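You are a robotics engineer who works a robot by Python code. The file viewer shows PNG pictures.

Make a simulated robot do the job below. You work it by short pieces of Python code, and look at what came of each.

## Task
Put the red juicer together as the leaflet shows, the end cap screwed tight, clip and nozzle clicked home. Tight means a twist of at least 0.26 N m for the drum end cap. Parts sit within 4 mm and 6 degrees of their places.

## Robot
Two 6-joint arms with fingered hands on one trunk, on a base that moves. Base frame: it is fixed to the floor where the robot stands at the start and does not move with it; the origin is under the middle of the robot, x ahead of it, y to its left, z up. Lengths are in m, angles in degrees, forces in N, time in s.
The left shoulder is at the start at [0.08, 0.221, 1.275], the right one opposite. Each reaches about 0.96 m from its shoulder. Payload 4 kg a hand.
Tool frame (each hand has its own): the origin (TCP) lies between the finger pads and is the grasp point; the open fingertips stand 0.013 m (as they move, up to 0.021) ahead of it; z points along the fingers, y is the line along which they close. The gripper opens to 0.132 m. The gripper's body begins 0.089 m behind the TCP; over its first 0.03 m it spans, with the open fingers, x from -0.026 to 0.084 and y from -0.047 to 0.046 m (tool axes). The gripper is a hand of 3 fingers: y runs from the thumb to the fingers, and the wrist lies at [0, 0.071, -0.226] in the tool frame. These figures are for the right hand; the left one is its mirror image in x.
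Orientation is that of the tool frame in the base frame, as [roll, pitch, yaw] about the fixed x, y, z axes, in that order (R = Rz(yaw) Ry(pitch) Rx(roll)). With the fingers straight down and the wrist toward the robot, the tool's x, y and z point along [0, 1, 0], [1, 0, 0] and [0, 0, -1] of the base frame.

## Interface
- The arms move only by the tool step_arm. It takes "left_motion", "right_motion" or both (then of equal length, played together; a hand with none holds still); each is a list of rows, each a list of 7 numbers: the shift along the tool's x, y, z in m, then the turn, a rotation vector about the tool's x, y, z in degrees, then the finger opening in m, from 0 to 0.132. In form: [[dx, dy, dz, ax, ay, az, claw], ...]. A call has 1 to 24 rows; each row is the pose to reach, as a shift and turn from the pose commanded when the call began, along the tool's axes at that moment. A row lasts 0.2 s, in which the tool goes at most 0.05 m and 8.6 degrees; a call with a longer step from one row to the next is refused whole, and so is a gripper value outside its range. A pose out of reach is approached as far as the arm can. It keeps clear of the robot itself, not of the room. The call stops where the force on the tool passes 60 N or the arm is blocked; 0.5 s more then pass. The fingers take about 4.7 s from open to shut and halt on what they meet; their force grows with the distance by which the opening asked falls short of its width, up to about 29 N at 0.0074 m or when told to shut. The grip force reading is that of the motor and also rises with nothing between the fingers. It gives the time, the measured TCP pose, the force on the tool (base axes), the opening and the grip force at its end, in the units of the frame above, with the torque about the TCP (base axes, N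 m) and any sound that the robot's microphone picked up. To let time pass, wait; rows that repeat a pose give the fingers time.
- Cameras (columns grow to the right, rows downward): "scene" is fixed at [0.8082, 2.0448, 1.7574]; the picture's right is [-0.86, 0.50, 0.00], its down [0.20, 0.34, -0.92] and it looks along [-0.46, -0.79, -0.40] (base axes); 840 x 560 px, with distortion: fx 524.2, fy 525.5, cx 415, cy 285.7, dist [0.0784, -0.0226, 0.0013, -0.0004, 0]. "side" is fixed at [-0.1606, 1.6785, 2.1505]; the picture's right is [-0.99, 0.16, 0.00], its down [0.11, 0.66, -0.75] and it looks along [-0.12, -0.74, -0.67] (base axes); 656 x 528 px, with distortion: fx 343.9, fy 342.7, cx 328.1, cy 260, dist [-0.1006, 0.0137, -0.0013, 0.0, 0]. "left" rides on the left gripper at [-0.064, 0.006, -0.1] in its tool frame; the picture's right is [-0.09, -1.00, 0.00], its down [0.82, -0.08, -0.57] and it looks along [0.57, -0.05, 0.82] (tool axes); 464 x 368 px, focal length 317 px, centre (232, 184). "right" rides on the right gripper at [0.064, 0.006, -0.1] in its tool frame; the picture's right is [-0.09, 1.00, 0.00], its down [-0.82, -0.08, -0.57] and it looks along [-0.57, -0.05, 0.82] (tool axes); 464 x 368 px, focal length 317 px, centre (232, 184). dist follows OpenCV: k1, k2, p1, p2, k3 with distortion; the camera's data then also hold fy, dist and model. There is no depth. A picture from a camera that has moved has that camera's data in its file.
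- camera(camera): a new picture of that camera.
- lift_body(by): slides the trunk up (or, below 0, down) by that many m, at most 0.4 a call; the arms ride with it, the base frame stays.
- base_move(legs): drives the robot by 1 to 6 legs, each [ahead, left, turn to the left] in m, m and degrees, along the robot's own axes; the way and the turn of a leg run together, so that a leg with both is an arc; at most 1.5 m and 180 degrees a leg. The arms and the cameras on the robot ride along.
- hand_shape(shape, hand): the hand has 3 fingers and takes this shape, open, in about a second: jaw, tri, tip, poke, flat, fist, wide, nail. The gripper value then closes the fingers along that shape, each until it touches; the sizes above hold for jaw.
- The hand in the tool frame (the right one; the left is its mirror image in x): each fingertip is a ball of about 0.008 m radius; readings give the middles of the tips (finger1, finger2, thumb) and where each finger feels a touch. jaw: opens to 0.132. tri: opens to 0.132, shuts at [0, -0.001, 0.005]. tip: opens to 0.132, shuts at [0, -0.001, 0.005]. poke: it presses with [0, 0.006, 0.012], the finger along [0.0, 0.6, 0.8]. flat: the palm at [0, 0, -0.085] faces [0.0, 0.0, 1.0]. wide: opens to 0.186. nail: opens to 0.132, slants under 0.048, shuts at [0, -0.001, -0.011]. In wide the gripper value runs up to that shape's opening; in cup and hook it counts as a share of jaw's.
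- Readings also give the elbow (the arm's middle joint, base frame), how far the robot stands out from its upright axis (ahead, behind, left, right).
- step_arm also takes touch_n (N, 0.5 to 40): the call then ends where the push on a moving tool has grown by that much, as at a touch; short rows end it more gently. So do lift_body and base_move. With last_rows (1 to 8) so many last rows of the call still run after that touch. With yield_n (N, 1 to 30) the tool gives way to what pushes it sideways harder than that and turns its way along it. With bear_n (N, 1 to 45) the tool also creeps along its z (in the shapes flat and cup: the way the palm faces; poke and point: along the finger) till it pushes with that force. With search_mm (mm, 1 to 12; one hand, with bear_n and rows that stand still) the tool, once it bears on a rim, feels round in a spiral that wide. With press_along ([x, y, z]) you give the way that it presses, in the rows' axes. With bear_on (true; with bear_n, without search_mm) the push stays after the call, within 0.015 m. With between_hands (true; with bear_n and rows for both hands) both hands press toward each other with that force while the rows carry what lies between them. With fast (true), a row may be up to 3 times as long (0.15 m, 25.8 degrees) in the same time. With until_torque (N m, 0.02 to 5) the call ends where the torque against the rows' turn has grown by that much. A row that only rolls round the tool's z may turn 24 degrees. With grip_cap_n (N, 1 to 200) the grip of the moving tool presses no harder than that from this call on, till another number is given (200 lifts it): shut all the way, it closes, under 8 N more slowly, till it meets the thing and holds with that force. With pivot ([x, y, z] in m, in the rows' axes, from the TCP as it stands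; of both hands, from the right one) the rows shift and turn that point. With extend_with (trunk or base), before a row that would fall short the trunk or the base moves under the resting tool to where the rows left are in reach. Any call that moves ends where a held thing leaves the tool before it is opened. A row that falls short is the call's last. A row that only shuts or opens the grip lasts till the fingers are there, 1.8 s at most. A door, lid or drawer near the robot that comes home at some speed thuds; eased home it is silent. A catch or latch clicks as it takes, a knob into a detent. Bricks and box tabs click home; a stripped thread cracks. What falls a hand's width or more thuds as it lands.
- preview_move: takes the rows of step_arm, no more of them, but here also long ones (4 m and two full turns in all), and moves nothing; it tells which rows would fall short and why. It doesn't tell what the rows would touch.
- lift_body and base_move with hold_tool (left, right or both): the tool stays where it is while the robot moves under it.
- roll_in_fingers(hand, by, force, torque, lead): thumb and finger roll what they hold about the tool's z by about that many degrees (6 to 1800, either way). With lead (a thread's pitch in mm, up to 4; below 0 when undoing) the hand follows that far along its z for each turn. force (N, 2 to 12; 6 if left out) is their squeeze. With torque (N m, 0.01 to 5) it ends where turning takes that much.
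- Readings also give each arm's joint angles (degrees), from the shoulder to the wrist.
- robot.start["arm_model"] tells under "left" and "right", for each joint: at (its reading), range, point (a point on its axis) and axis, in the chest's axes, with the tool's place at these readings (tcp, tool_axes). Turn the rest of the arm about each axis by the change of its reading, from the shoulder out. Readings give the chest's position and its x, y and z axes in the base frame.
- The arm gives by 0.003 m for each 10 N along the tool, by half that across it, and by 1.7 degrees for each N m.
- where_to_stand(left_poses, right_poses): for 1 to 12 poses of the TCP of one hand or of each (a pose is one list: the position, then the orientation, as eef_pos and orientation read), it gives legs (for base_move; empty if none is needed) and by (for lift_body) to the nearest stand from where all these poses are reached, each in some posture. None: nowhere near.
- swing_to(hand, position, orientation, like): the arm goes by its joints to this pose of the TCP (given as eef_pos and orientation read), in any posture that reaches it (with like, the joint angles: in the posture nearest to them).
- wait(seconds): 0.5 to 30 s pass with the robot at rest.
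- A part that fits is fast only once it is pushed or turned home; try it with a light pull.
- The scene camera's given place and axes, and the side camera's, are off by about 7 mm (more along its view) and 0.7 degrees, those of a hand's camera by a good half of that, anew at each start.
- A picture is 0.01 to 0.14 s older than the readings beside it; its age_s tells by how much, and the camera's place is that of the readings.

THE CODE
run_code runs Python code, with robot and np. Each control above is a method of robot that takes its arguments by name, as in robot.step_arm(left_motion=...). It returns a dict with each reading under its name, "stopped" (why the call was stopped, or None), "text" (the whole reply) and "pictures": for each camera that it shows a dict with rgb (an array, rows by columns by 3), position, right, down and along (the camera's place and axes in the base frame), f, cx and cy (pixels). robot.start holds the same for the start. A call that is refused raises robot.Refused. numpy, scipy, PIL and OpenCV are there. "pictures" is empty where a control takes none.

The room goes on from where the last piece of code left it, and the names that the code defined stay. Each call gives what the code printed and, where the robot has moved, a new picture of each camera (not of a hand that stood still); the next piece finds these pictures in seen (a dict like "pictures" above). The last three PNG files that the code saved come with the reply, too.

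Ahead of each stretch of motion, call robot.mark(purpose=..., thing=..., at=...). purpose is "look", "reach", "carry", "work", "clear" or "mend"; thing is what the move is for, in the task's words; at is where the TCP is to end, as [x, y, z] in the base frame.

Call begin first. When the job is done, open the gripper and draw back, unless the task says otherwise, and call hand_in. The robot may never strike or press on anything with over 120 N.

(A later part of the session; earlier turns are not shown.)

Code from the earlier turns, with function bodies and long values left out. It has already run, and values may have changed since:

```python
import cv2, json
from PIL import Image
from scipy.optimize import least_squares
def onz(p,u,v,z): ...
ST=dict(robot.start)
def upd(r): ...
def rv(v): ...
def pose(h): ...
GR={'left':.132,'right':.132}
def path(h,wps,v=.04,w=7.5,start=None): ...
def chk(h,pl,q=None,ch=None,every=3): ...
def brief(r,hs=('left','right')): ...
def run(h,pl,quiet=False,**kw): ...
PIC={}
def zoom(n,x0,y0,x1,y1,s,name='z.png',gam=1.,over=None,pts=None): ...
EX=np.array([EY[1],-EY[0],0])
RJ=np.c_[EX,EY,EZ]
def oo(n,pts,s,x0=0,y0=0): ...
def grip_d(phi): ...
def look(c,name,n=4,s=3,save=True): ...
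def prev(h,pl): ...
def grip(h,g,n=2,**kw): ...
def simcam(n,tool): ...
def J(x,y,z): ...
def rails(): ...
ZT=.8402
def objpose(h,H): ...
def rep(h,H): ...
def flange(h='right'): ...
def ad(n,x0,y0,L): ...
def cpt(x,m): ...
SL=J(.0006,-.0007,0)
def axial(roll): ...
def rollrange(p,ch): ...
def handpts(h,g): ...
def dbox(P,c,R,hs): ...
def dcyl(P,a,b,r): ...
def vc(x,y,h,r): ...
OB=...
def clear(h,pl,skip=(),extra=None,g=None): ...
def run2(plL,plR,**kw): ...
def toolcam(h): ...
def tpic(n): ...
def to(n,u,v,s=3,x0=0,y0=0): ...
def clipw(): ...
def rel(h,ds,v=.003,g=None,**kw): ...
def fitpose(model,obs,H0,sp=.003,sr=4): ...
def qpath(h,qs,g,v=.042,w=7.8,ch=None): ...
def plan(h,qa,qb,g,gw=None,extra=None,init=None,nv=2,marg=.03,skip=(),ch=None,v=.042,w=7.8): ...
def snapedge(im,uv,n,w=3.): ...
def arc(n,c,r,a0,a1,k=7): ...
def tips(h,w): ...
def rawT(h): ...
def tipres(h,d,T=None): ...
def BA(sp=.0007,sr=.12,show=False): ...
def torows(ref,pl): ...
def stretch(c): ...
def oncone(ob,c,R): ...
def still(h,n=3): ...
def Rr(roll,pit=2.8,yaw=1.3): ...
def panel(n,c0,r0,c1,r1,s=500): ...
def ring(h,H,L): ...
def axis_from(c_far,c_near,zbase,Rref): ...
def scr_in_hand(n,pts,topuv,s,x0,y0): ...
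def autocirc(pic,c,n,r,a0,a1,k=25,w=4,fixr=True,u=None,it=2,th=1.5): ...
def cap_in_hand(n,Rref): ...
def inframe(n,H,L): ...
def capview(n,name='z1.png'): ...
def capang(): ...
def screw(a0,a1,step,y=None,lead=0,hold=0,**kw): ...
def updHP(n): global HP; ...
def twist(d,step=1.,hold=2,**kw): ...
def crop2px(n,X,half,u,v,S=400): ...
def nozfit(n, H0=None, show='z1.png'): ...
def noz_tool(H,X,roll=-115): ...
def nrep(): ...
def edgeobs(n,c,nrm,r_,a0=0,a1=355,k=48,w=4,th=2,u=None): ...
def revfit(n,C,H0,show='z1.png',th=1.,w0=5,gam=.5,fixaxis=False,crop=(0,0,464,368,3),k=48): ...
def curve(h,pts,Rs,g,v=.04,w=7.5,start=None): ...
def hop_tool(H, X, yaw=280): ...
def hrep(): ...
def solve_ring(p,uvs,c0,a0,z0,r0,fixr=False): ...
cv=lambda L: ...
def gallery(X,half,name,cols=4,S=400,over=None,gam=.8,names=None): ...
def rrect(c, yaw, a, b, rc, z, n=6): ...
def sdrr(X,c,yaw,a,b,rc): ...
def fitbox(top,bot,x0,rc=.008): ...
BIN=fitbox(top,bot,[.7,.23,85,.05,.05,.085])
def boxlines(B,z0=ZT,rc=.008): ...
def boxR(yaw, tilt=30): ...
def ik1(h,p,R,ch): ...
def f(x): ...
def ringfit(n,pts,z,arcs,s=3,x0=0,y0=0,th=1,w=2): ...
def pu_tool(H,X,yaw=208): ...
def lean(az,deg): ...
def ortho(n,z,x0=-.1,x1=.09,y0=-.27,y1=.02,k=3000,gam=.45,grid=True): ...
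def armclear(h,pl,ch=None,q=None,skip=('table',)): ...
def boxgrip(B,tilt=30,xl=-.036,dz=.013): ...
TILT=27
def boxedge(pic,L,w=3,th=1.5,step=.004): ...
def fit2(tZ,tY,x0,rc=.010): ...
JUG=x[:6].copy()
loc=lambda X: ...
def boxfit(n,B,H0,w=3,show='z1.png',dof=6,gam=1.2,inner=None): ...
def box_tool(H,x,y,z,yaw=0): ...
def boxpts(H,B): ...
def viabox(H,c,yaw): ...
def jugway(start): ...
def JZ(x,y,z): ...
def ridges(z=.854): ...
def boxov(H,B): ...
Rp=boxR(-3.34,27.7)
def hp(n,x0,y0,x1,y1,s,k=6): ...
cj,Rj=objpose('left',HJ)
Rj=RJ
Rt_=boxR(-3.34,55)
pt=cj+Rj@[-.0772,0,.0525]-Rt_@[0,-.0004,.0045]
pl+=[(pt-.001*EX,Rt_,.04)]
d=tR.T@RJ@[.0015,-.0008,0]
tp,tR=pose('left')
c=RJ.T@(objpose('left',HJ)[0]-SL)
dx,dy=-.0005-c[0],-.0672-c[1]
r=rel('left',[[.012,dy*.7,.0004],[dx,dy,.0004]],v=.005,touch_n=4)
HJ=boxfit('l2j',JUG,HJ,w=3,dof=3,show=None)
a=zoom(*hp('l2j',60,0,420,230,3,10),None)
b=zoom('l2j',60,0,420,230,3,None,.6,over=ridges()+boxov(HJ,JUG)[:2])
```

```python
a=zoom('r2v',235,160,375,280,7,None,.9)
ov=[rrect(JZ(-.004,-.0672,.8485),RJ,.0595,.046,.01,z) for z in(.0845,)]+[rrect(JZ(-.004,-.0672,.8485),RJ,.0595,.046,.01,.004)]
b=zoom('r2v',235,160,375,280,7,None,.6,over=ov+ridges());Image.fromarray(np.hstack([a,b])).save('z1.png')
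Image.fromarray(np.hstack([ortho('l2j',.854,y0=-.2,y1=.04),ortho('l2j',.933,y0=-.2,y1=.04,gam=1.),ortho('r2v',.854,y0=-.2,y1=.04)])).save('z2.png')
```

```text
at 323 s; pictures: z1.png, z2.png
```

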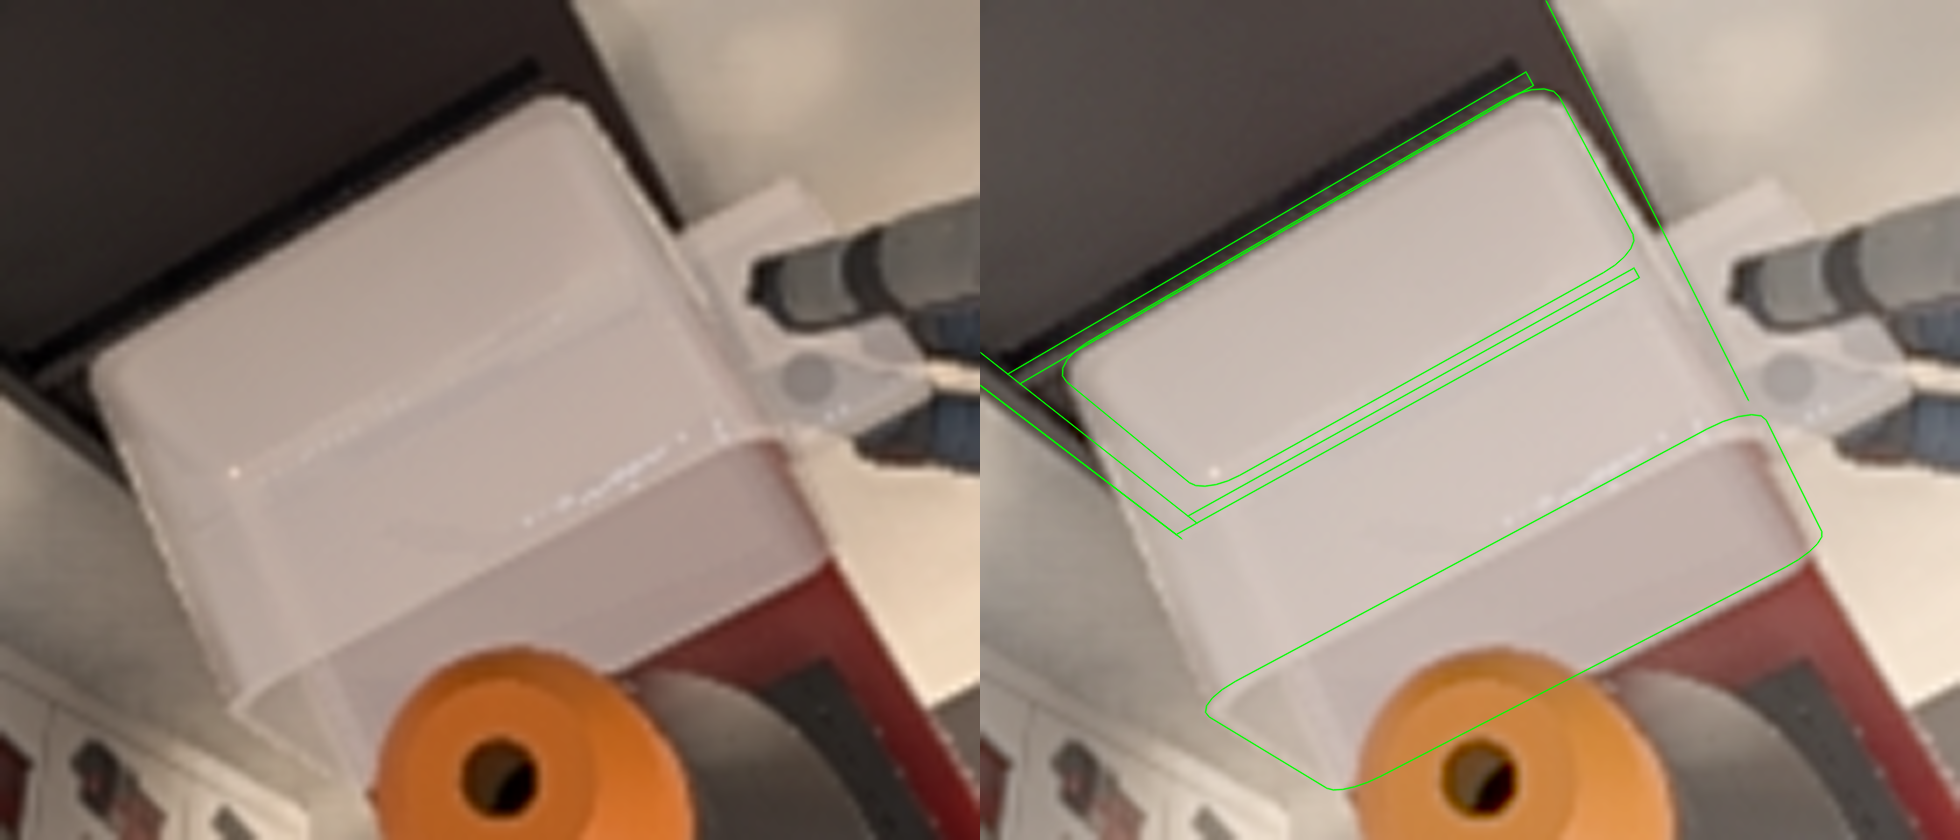

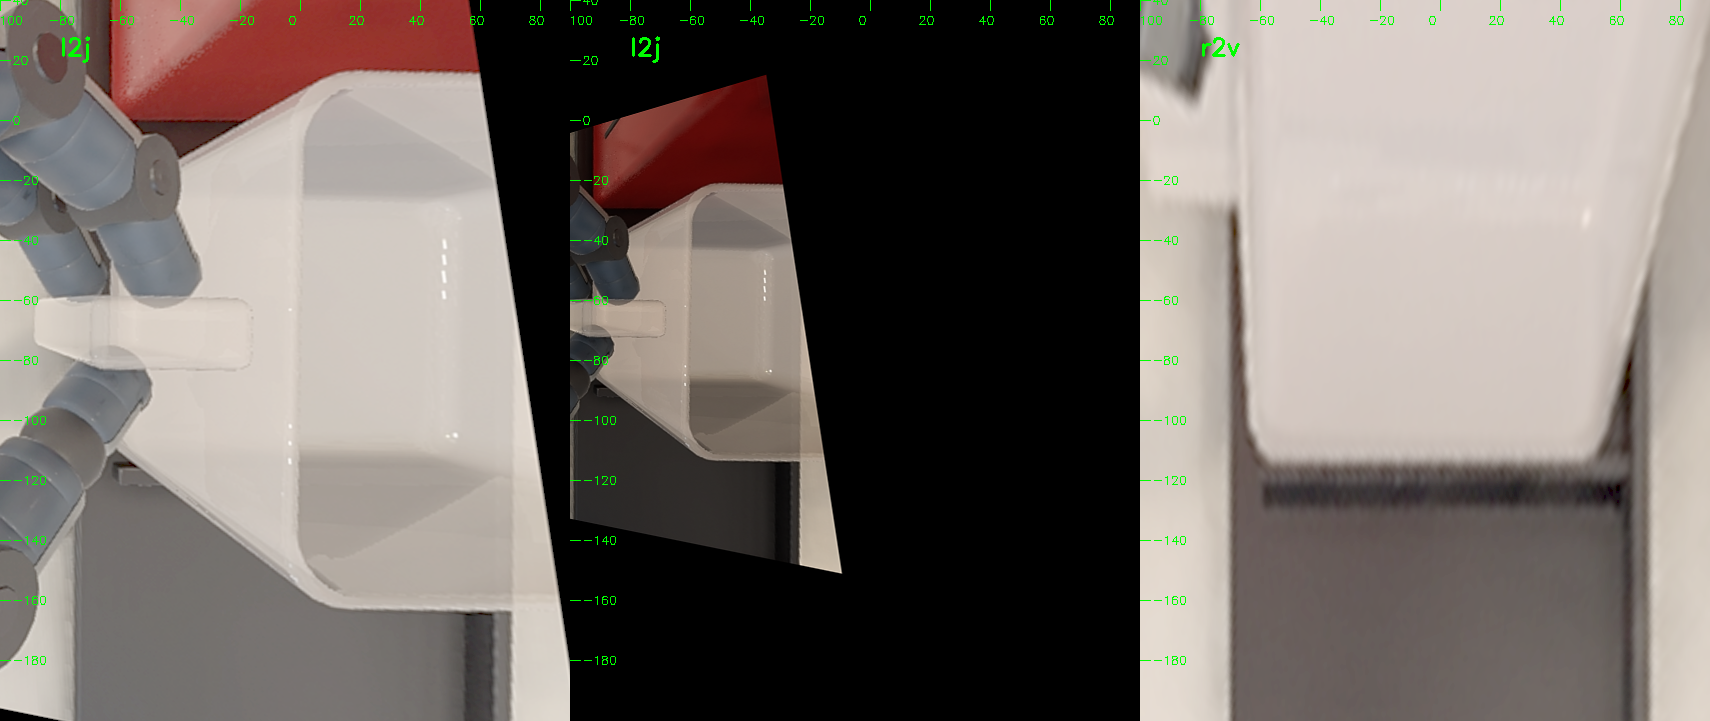

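```python
r=rel('left',[[.0042,0,.0003]],v=.002,touch_n=3)
look('left','l2k',6,save=False);look('right','r2w',save=False);rep('left',HJ)
Image.fromarray(np.hstack([ortho('l2k',.854,y0=-.2,y1=.04),ortho('l2k',.933,y0=-.2,y1=.04,gam=1.),ortho('r2w',.854,y0=-.2,y1=.04)])).save('z2.png')
# the bin, as seen on the way with the jug
tb=oo('l2d',[(150,128),(280,93),(500,35),(610,110),(660,310),(700,470),(640,556),(400,625),(160,390),(100,225)],3)
def f(x): return [sdrr(onz(*ob,ZT+.0845),np.array([x[0],x[1],0]),x[2],x[3],x[4],.01)*1000 for ob in tb]
s=least_squares(f,BIN[:5],x_scale=[.001,.001,1,.001,.001]);print(s.x,s.fun);BIN=np.r_[s.x,.0845]
zoom('l2d',10,0,270,260,4,'z1.png',.8,over=boxlines(BIN,rc=.01));
```

```text
t 324.2 stopped: None
left eef_pos=[0.487, -0.2243, 0.9037] orientation=[-179.9, 54.9, 176.7] wrist_force=[-0.2, -0.1, 0.7] moment=[0.0, 0.02, 0.0] width=0.0126 grip_force=13.8 joint angles=[-34.1, -17.0, 0.0, 114.8, 22.6, -36.8, 89.2]
   left_touch : [[-0.0109, 0.0084, 0.0036], [0.0125, 0.0078, 0.0049], [0.0002, -0.0064, 0.0038]]
   left joints allow a turn about the tool's z of : [310.0, -20.0]
obj in J [ 0.0042 -0.068  -0.147 ] rot [-0.      0.      0.1572] F [-0.1938 -0.1115  0.7   ] M [-0.0012  0.02    0.    ]
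[ 0.7013  0.2323 87.5712  0.0586  0.056 ] [-0.1073  0.0443  0.063   0.5833 -0.0321 -0.5511 -0.4623  0.4623 -0.3576  0.3576]
at 324 s; pictures: scene, left, side, z2.png, z1.png
```

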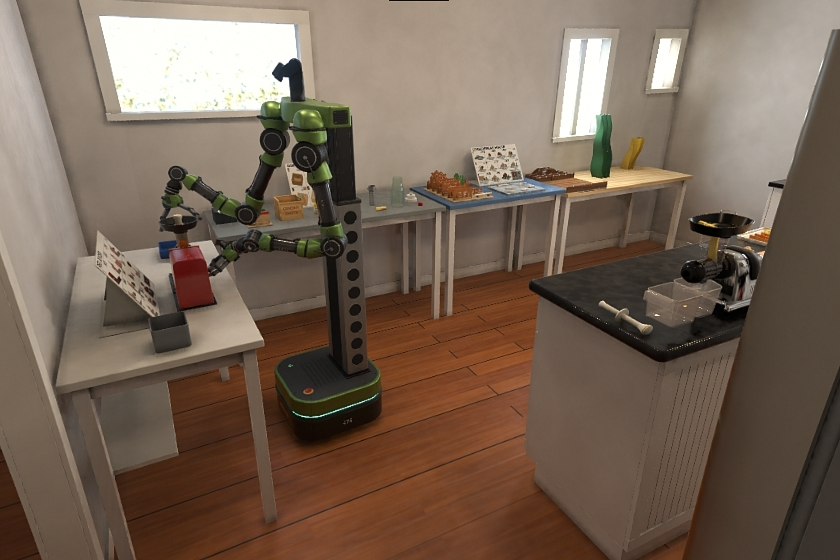

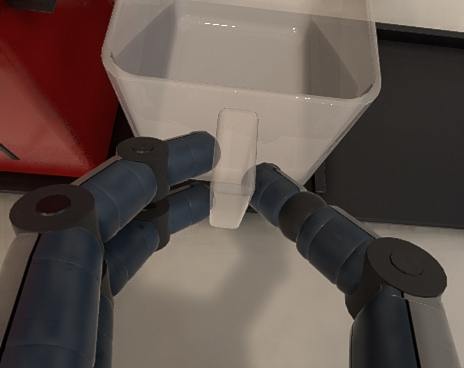

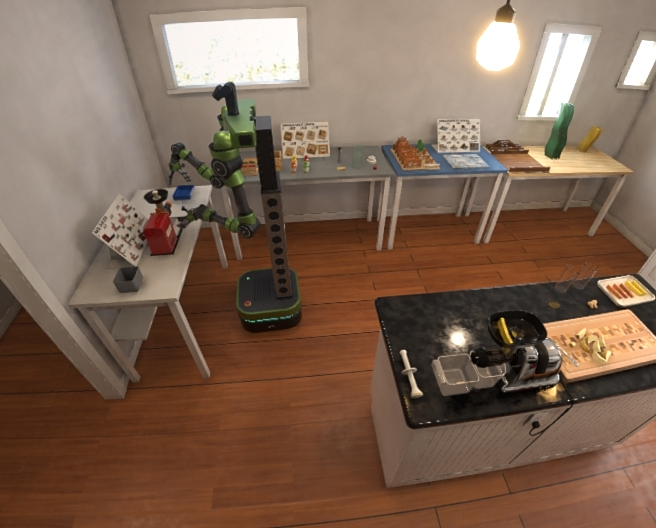

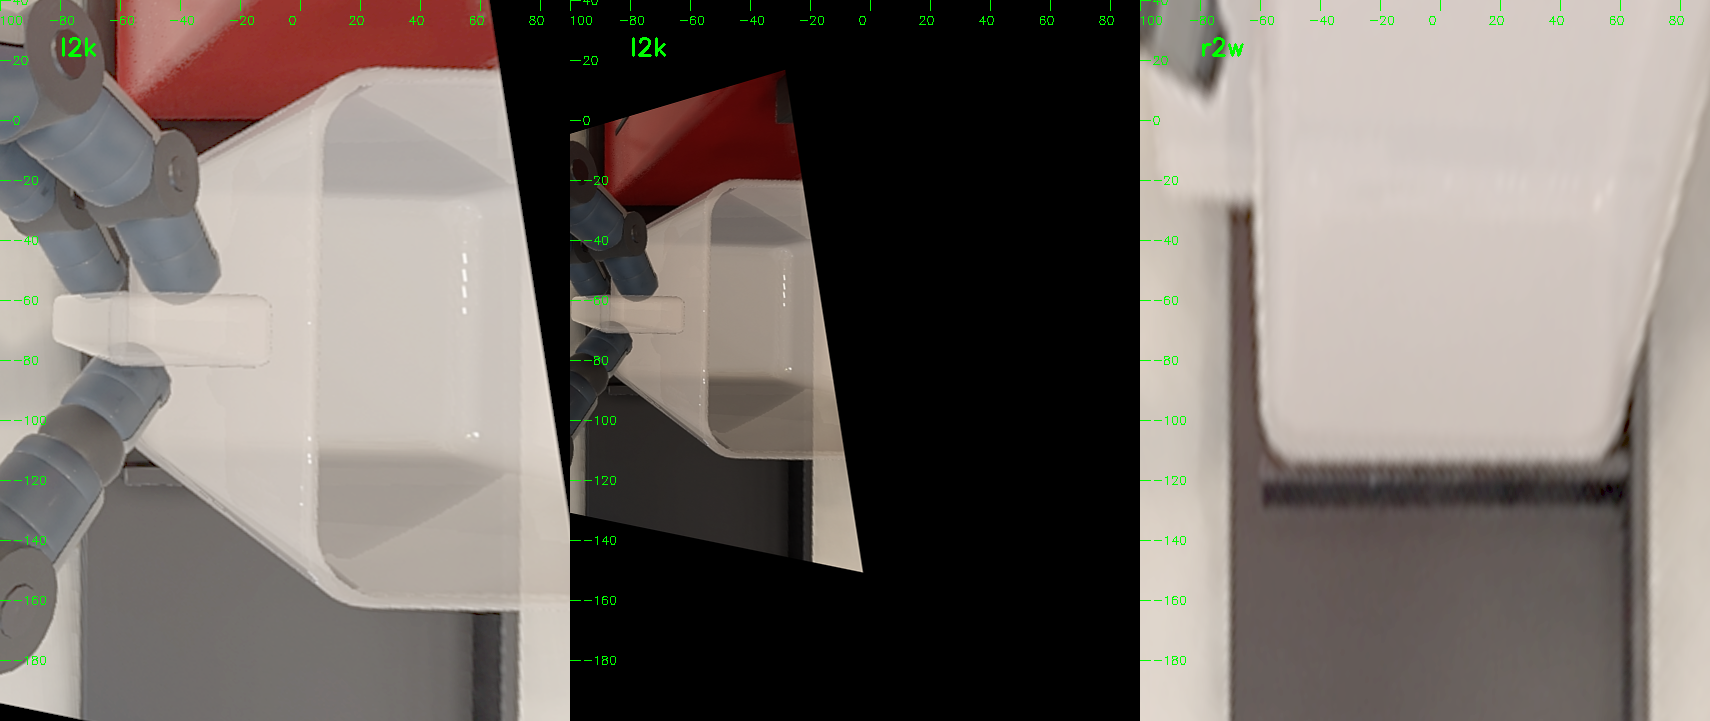

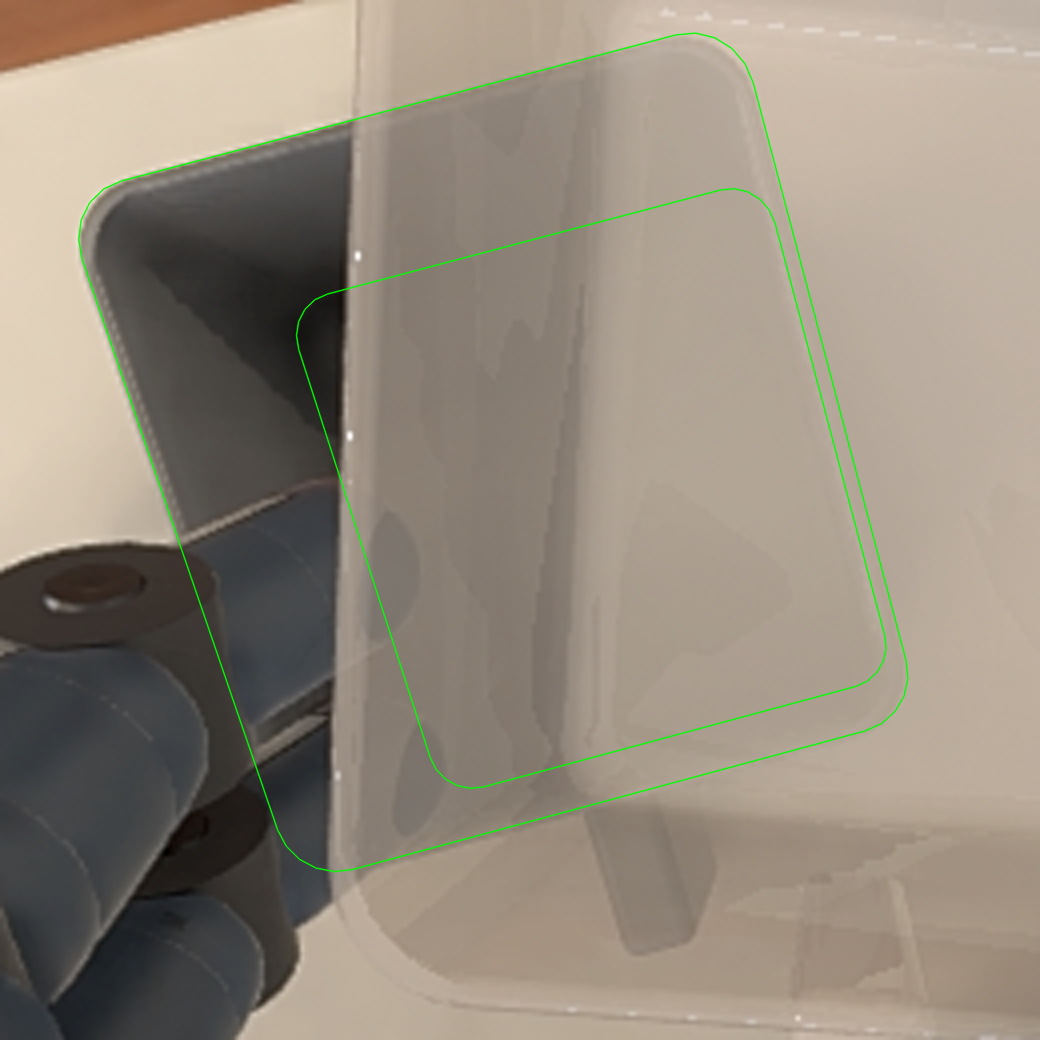

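```python
BIN[3]=.0595
OB['jug']=lambda P:np.minimum(dbox(P,JZ(.0005,-.067,.891),RJ,np.array([.05,.036,.0325]))-.01,dbox(P,JZ(-.07,-.067,.901),RJ,np.array([.02,.007,.026])))
pg,Rg=boxgrip(BIN,TILT,-.036,.014);tp,tR=pose('left')
pl=curve('left',[tp+RJ@[-.04,.003,.018],[.425,-.13,.95],[.44,.03,.975],[.55,.16,.985],pg+[-.03,0,.06],pg+[0,0,.04]],[boxR(-3.3,52),boxR(2,44),boxR(22,34),boxR(55,28),boxR(83,TILT),Rg],.13)
pl[0]=(*pl[0][:2],.06);clear('left',pl);armclear('left',pl);chk('left',pl,every=2);t_=robot.preview_move(left_motion=torows(pose('left'),pl))['text'];print(t_)
```

```text
left 17 rows; clearance {'table': (0.057, 0), 'body': (0.016, 8), 'bin': (0.018, 16), 'jug': (0.026, 0)}
arm clearance {'body': (0.048, 16)}
0 [ 0.451 -0.22   0.919] [-37. -21.   0. 121.  18. -40.  97.] err0.0 dq7 elb [0.   0.07 1.03] wr [ 0.28 -0.14  1.06]
2 [ 0.426 -0.154  0.945] [-27. -27.   0. 133.  23. -53.  96.] err0.0 dq7 elb [-0.04  0.07  1.04] wr [ 0.26 -0.09  1.1 ]
4 [ 0.427 -0.076  0.96 ] [-11. -28.   0. 138.  30. -64.  93.] err0.0 dq8 elb [-0.06  0.03  1.04] wr [ 0.27 -0.03  1.13]
6 [0.435 0.002 0.972] [  6. -24.   0. 140.  33. -76.  93.] err0.0 dq8 elb [-0.03 -0.    1.04] wr [0.29 0.03 1.15]
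8 [0.458 0.073 0.979] [ 15. -16.   0. 137.  31. -81. 101.] err0.0 dq5 elb [ 0.02 -0.01  1.02] wr [0.32 0.07 1.17]
10 [0.51  0.133 0.984] [ 18.  -4.   0. 128.  24. -81. 113.] err0.0 dq6 elb [0.09 0.01 1.02] wr [0.38 0.1  1.18]
12 [0.569 0.169 0.985] [ 16.   7.   0. 117.  12. -78. 127.] err0.0 dq7 elb [0.16 0.03 1.03] wr [0.45 0.11 1.18]
14 [0.635 0.19  0.98 ] [ 12.  18.   0. 101.  -1. -71. 143.] err0.0 dq9 elb [0.23 0.04 1.05] wr [0.54 0.11 1.18]
16 [0.699 0.194 0.955] [  9.  29.   0.  79. -14. -63. 160.] err0.0 dq12 elb [0.29 0.04 1.08] wr [0.62 0.09 1.16]
every row is in reach
left fingertips at the last pose, as now bent (base frame): [[0.687, 0.208, 0.956], [0.686, 0.187, 0.945], [0.712, 0.196, 0.952]]
at 324 s; pictures: scene, side
```

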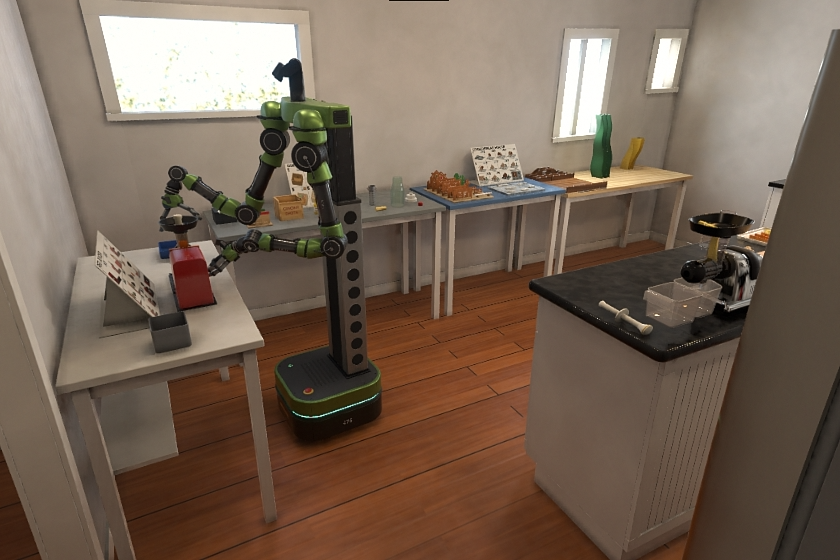

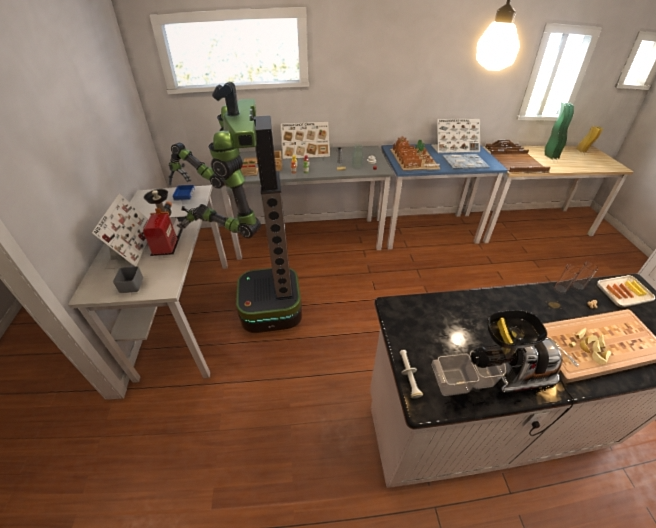

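```python
pl=curve('left',[tp+RJ@[-.046,.002,.018],[.418,-.13,.95],[.425,.04,.975],[.545,.17,.985],pg+[-.03,0,.062],pg+[0,0,.042]],[boxR(-3.3,52),boxR(2,44),boxR(22,34),boxR(55,28),boxR(83,TILT),Rg],.13)
pl[0]=(*pl[0][:2],.06);clear('left',pl);t_=robot.preview_move(left_motion=torows(pose('left'),pl))['text'];print(t_)
if 'every row is in reach' in t_:
    robot.mark(purpose='clear',thing='jug',at=pl[0][0].tolist())
    grip('left',.034,1)
    robot.mark(purpose='reach',thing='pulp bin',at=pg.tolist())
    r=run('left',pl);look('left','l2l',6,save=False);look('right','r2x',save=False)
    tp,tR=pose('left');HB=boxfit('l2l',BIN,(tR.T@(np.array([BIN[0],BIN[1],ZT])-tp),tR.T@rv([0,0,BIN[2]])),w=7,dof=4,gam=.7)
    Image.fromarray(ortho('r2x',.854,y0=-.2,y1=.04)).save('z2.png')
```

```text
left 18 rows; clearance {'table': (0.055, 0), 'body': (0.035, 9), 'bin': (0.02, 17), 'jug': (0.025, 0)}
every row is in reach
left fingertips at the last pose, as now bent (base frame): [[0.687, 0.208, 0.958], [0.686, 0.187, 0.947], [0.712, 0.196, 0.955]]
t 325.6 stopped: None
left eef_pos=[0.4869, -0.2242, 0.9036] orientation=[-179.9, 54.9, 176.7] wrist_force=[0.5, 0.1, 0.1] moment=[0.03, 0.01, -0.01] width=0.0333 grip_force=0.2 joint angles=[-34.1, -17.0, 0.0, 114.8, 22.7, -36.7, 89.2]
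   left_mean force : [-0.04, 0.02, -0.33]
   right_mean force : [-0.24, -0.09, -0.09]
   left joints allow a turn about the tool's z of : [310.0, -20.0]
[[-0.0128, 0.024, 0.0048], [0.0115, 0.0249, 0.0051], [0.0006, -0.0259, 0.0041]]
t 330.5 stopped: None
left eef_pos=[0.7008, 0.195, 0.9577] orientation=[-179.9, 27.1, -92.5] wrist_force=[-1.0, -0.2, 0.0] moment=[0.01, 0.02, 0.0] width=0.1296 grip_force=0.2 joint angles=[9.0, 28.5, 0.0, 80.9, -13.8, -64.0, 159.5]
   left joints allow a turn about the tool's z of : [120.0, -10.0]
box [0.7028 0.2319 0.8391] [ 0.      0.     87.5456] res 0.05609895629065699 78 TCP in box [-0.0369  0.0004  0.1186]
at 331 s; pictures: scene, left, side, z1.png, z2.png
```

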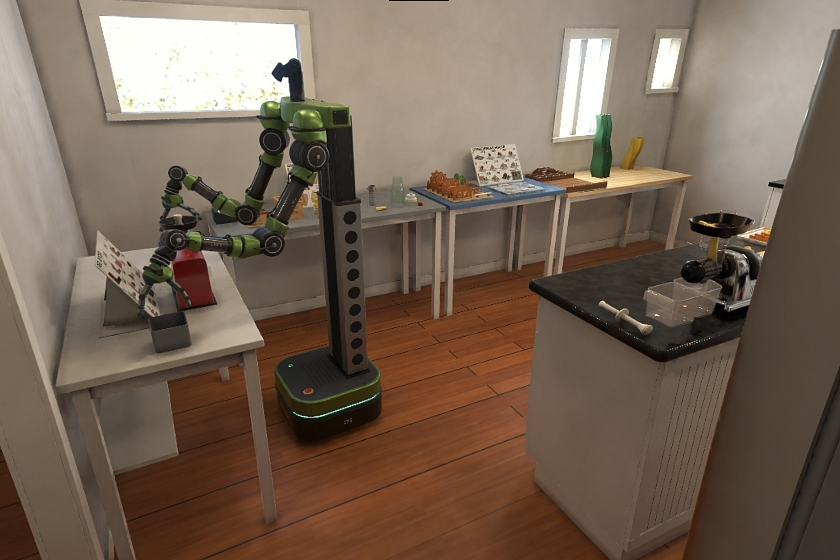

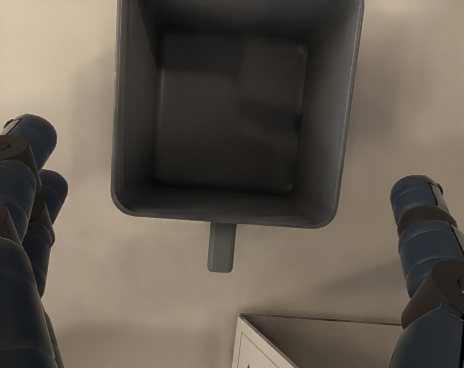

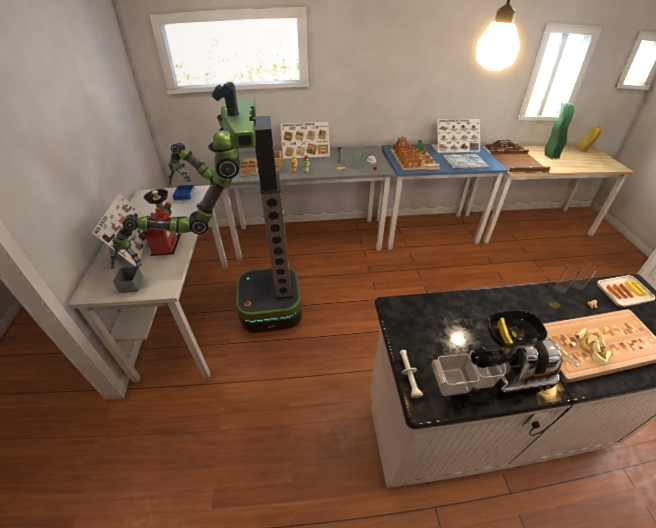

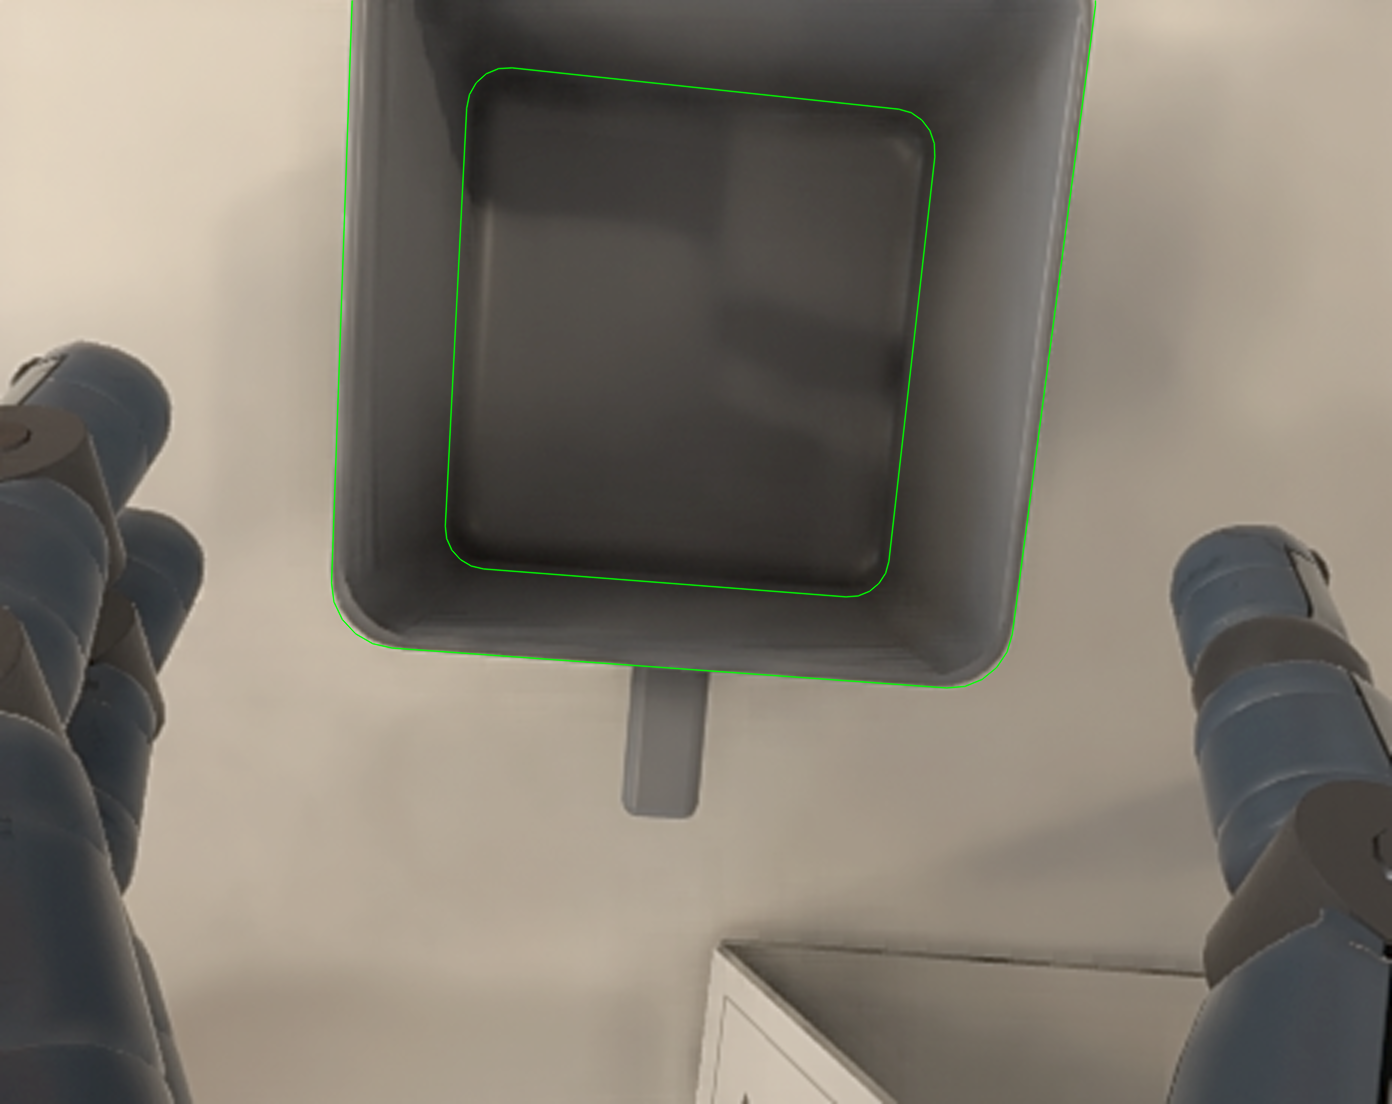

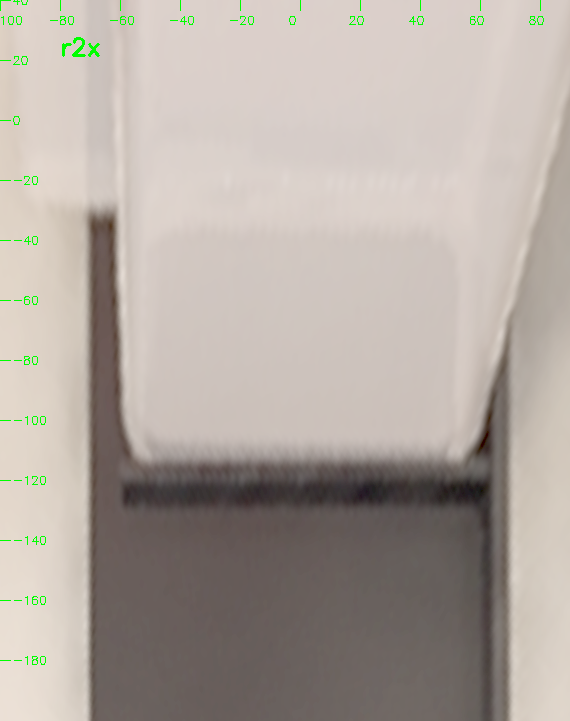

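```python
cb,Rb_=objpose('left',HB);pg=cb+Rb_@[-.0372,.0004,.0715]
pl=path('left',[(pg,tR,.128)],v=.016);armclear('left',pl);chk('left',pl)
r=run('left',pl)
if not r['stopped']:
    look('left','l2m',4,save=False);tp,tR=pose('left');HB=boxfit('l2m',BIN,(tR.T@(cb-tp),tR.T@Rb_),w=7,dof=4,show=None)
    dy=-(-HB[1].T@HB[0])[1]+.0004;print(dy);assert abs(dy)<.004
    r=upd(robot.step_arm(left_motion=[[0,dy,0,0,0,0,0.]]*3,grip_cap_n=20));GR['left']=0.;brief(r,('left',))
    look('left','l2n',4,save=False);HB=boxfit('l2n',BIN,(HB[0]-[0,dy,0],HB[1]),w=3,dof=4,gam=.7)
    OB.pop('bin',None)
    W=[viabox(HB,[.698,.232,.868],87),viabox(HB,[.60,.215,.885],66),viabox(HB,[.465,.13,.885],34),viabox(HB,[.398,-.03,.88],8),box_tool(HB,-.172,-.11,.87),box_tool(HB,-.155,-.174,.863),box_tool(HB,-.125,-.18,.86)]
    pl=curve('left',[w[0] for w in W],[w[1] for w in W],0.,v=.036)
    pl+=path('left',[(*box_tool(HB,-.085,-.179,.8585),0.)],v=.014,start=pl[-1][:2])
    clear('left',pl[:-3],extra=boxpts(HB,BIN),g=.112);clear('left',pl[:-6],extra=boxpts(HB,BIN),g=.112);armclear('left',pl);chk('left',pl);prev('left',pl[:24])
    rp,rR=pose('right');RP=handpts('right',.19)[:,:3]@rR.T+rp
    print('to right hand',min(np.linalg.norm((np.vstack([handpts('left',.13),boxpts(HB,BIN)])[:,:3]@R.T+p)[:,None]-RP,axis=2).min() for p,R,g in pl))
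```

```text
arm clearance {'body': (0.034, 2)}
0 [0.701 0.195 0.942] [  9.  29.   0.  78. -14. -61. 160.] err0.0 dq3 elb [0.29 0.04 1.08] wr [0.63 0.1  1.14]
2 [0.701 0.195 0.911] [  9.  28.   0.  74. -15. -57. 162.] err0.0 dq2 elb [0.29 0.04 1.08] wr [0.63 0.1  1.11]
t 332.0 stopped: None
left eef_pos=[0.6993, 0.1936, 0.9108] orientation=[-179.9, 27.1, -92.5] wrist_force=[0.4, -0.2, 0.7] moment=[0.0, -0.01, 0.0] width=0.1278 grip_force=0.1 joint angles=[8.9, 27.1, 0.0, 75.1, -14.9, -57.0, 161.6]
   left joints allow a turn about the tool's z of : [130.0, 0.0]
box [0.7017 0.2314 0.8401] [ 0.      0.     87.6106] res 0.07196001967225106 68 TCP in box [-0.0379  0.0008  0.0707]
-0.0003826585786195242
t 333.6 stopped: None
left eef_pos=[0.6992, 0.1937, 0.9107] orientation=[180.0, 27.1, -92.5] wrist_force=[0.0, -0.2, 0.3] moment=[-0.04, 0.04, 0.03] width=0.1071 grip_force=20.0 joint angles=[8.9, 27.1, 0.0, 75.0, -14.9, -57.1, 161.6]
   left_mean force : [0.04, -0.45, -0.14]
   left_touch : [[-0.011, 0.0572, 0.0057], [0.0123, 0.0576, 0.005], [-0.0002, -0.0538, -0.0178]]
   right_mean force : [0.32, -0.46, -0.2]
   left joints allow a turn about the tool's z of : [130.0, 0.0]
box [0.7    0.2308 0.84  ] [ 0.089   0.0013 86.6539] res 0.05322761896461685 68 TCP in box [-0.0371 -0.0012  0.0707]
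left 23 rows; clearance {'table': (0.019, 22), 'body': (0.036, 11), 'cap': (0.045, 22), 'plate': (0.005, 22), 'jug': (0.021, 22)}
left 20 rows; clearance {'table': (0.029, 0), 'body': (0.036, 11), 'plate': (0.04, 11), 'jug': (0.022, 17)}
arm clearance {'body': (0.045, 0)}
0 [0.696 0.195 0.941] [  9.  27.   0.  79. -13. -61. 159.] err0.0 dq4 elb [0.28 0.04 1.08] wr [0.62 0.1  1.14]
3 [0.597 0.183 0.956] [ 14.  10.   0. 107.   5. -71. 135.] err0.0 dq8 elb [0.18 0.03 1.03] wr [0.49 0.11 1.16]
6 [0.496 0.149 0.956] [ 20.  -6.   0. 126.  23. -79. 114.] err0.0 dq7 elb [0.08 0.01 1.02] wr [0.38 0.12 1.16]
9 [0.415 0.086 0.955] [ 23. -20.   0. 138.  37. -87.  95.] err0.0 dq5 elb [-0.01 -0.03  1.03] wr [0.29 0.1  1.16]
12 [ 0.367 -0.007  0.952] [  9. -30.   0. 144.  38. -85.  91.] err0.0 dq6 elb [-0.07 -0.02  1.05] wr [0.25 0.04 1.15]
15 [ 0.357 -0.112  0.948] [-19. -29.   0. 143.  27. -74. 106.] err0.0 dq10 elb [-0.06  0.06  1.05] wr [ 0.25 -0.05  1.15]
18 [ 0.354 -0.219  0.943] [-42. -20.   0. 136.  15. -71. 123.] err0.0 dq6 elb [0.01 0.07 1.03] wr [ 0.25 -0.15  1.14]
21 [ 0.365 -0.322  0.934] [-54.  -7.   0. 123.   8. -70. 132.] err0.0 dq5 elb [0.08 0.02 1.02] wr [ 0.27 -0.25  1.14]
24 [ 0.424 -0.334  0.93 ] [-48.  -0.   0. 115.  13. -70. 126.] err0.0 dq2 elb [ 0.11 -0.02  1.02] wr [ 0.32 -0.26  1.13]
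25 [ 0.437 -0.334  0.929] [-46.   1.   0. 114.  14. -70. 124.] err0.0 dq2 elb [ 0.11 -0.02  1.02] wr [ 0.34 -0.26  1.13]
left hand would fall short: row 11, 12, 13, 14, 15, 16, 17, 18, 19, 20, 21, 22, 23, 24 (row 11: the arm would meet the robot's body; short by 0.013 m and 2.0 degrees; another posture of the arm reaches the last pose; with extend_with the robot looks for a place from which the rows are in reach)
left fingertips at the last pose, as now bent (base frame): [[0.427, -0.271, 0.93], [0.405, -0.27, 0.92], [0.41, -0.393, 0.927]]
to right hand 0.14442928387139517
at 334 s; pictures: scene, left, side, z1.png
```

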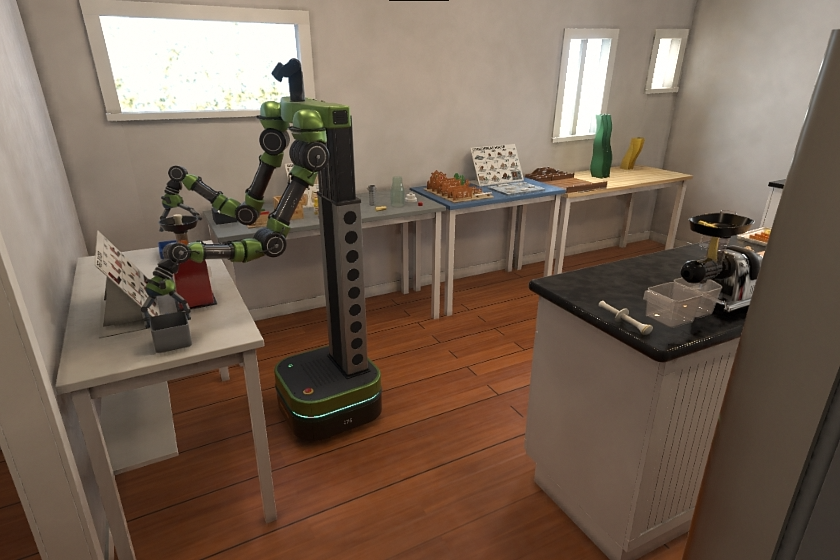

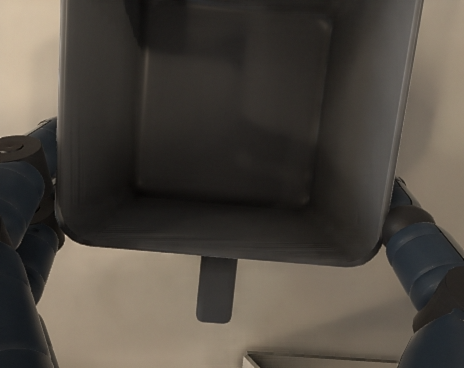

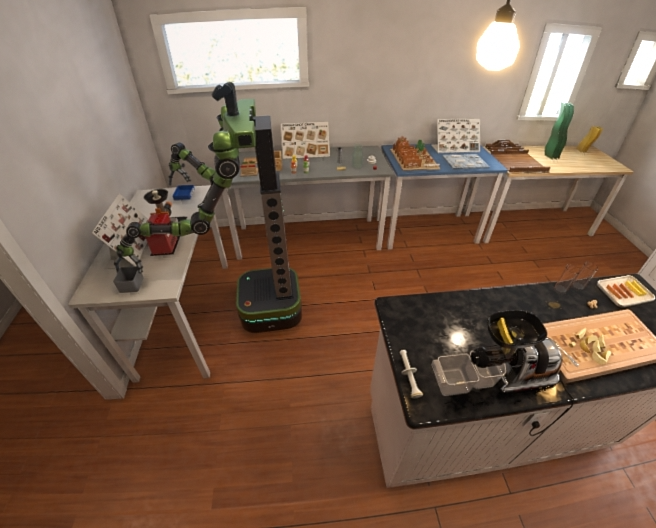

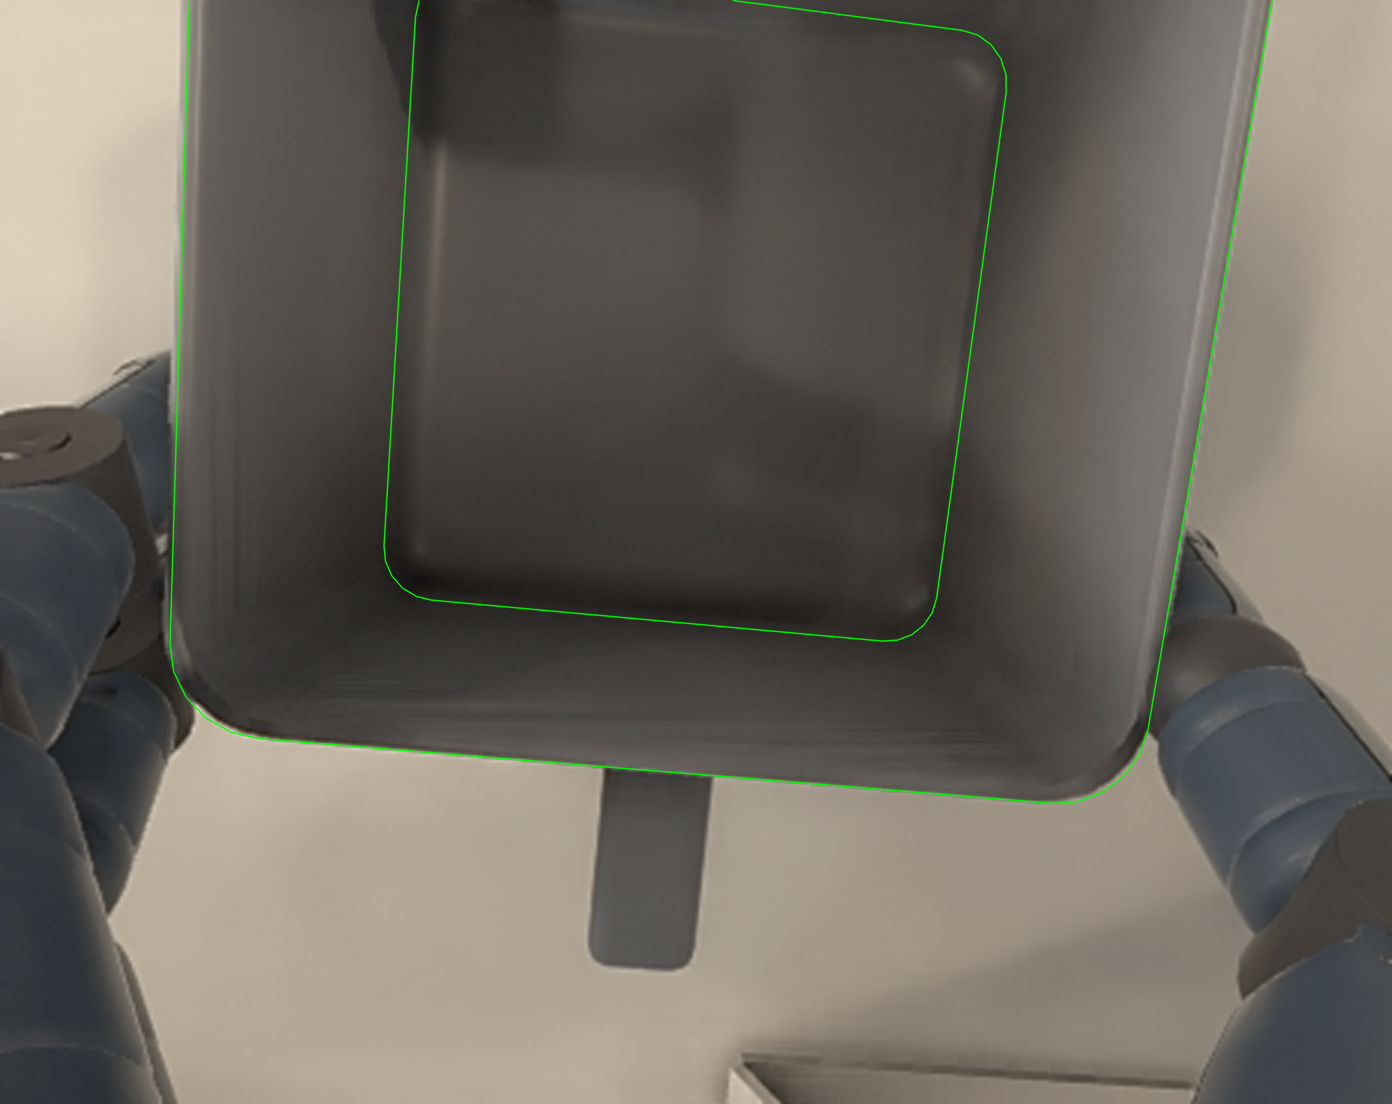

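```python
print(ST['left_fingertips'])
robot.mark(purpose='carry',thing='pulp bin',at=box_tool(HB,-.046,-.179,.8485)[0].tolist())
r=rel('left',[[0,0,.016]],v=.008)
look('left','l2o',6,save=False);HB=boxfit('l2o',BIN,HB,w=5,gam=.7);print(ST['left_fingertips'])
def binway():
    W=[viabox(HB,[.675,.228,.875],82),viabox(HB,[.59,.195,.885],66),viabox(HB,[.47,.105,.882],40),viabox(HB,[.40,-.04,.875],15),box_tool(HB,-.172,-.11,.868),box_tool(HB,-.155,-.174,.863),box_tool(HB,-.125,-.18,.861)]
    pl=curve('left',[w[0] for w in W],[w[1] for w in W],0.,v=.037)
    return pl+path('left',[(*box_tool(HB,-.085,-.179,.860),0.)],v=.02,start=pl[-1][:2])
pl=binway();clear('left',pl[:-2],extra=boxpts(HB,BIN),g=.112);chk('left',pl);prev('left',pl[:24])
```

```text
[[-0.012, 0.0628, 0.0063], [0.0123, 0.0633, 0.0053], [-0.0001, -0.06, 0.0039]]
t 334.5 stopped: None
left eef_pos=[0.6986, 0.1951, 0.9269] orientation=[-179.9, 27.1, -92.5] wrist_force=[0.0, -0.1, -1.8] moment=[-0.03, 0.01, 0.01] width=0.1067 grip_force=19.5 joint angles=[9.1, 27.3, 0.0, 77.3, -14.3, -59.4, 160.8]
   left_touch : [[-0.0106, 0.0577, 0.0058], [0.0125, 0.0585, 0.005], [0.0004, -0.0541, -0.0166]]
   left joints allow a turn about the tool's z of : [130.0, 0.0]
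box [0.7001 0.2324 0.8566] [-0.6526 -0.078  86.6996] res 0.04669884047901404 68 TCP in box [-0.0372 -0.0015  0.0703]
[[-0.012, 0.0628, 0.0063], [0.0115, 0.0633, 0.0056], [-0.0001, -0.06, 0.0039]]
left 22 rows; clearance {'table': (0.019, 21), 'body': (0.027, 7), 'drum': (0.051, 21), 'cap': (0.035, 21), 'plate': (0.005, 21), 'jug': (0.013, 21)}
0 [0.669 0.191 0.946] [ 10.  23.   0.  88.  -9. -65. 153.] err0.0 dq10 elb [0.26 0.04 1.06] wr [0.59 0.1  1.15]
3 [0.568 0.157 0.955] [ 12.   5.   0. 113.   6. -73. 134.] err0.0 dq7 elb [0.15 0.03 1.02] wr [0.46 0.09 1.16]
6 [0.473 0.105 0.953] [ 14. -11.   0. 131.  20. -77. 117.] err0.0 dq6 elb [0.05 0.   1.02] wr [0.35 0.08 1.16]
9 [0.399 0.028 0.95 ] [  8. -26.   0. 141.  28. -78. 105.] err0.0 dq4 elb [-0.05 -0.01  1.04] wr [0.28 0.04 1.15]
12 [ 0.362 -0.071  0.945] [-13. -31.   0. 143.  25. -73. 108.] err0.0 dq9 elb [-0.08  0.05  1.05] wr [ 0.25 -0.03  1.15]
15 [ 0.356 -0.18   0.941] [-38. -24.   0. 138.  15. -70. 123.] err0.0 dq7 elb [-0.01  0.08  1.04] wr [ 0.25 -0.12  1.14]
18 [ 0.356 -0.287  0.937] [-52. -12.   0. 128.   9. -71. 130.] err0.0 dq5 elb [0.06 0.04 1.02] wr [ 0.26 -0.21  1.14]
21 [ 0.41  -0.334  0.931] [-49.  -1.   0. 117.  11. -70. 128.] err0.0 dq2 elb [ 0.1  -0.01  1.02] wr [ 0.31 -0.26  1.13]
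23 [ 0.437 -0.335  0.93 ] [-46.   2.   0. 114.  13. -71. 125.] err0.0 dq2 elb [ 0.11 -0.03  1.02] wr [ 0.34 -0.26  1.13]
every row is in reach
left fingertips at the last pose, as now bent (base frame): [[0.455, -0.273, 0.931], [0.433, -0.272, 0.921], [0.438, -0.396, 0.926]]
at 334 s; pictures: scene, left, side, z1.png
```

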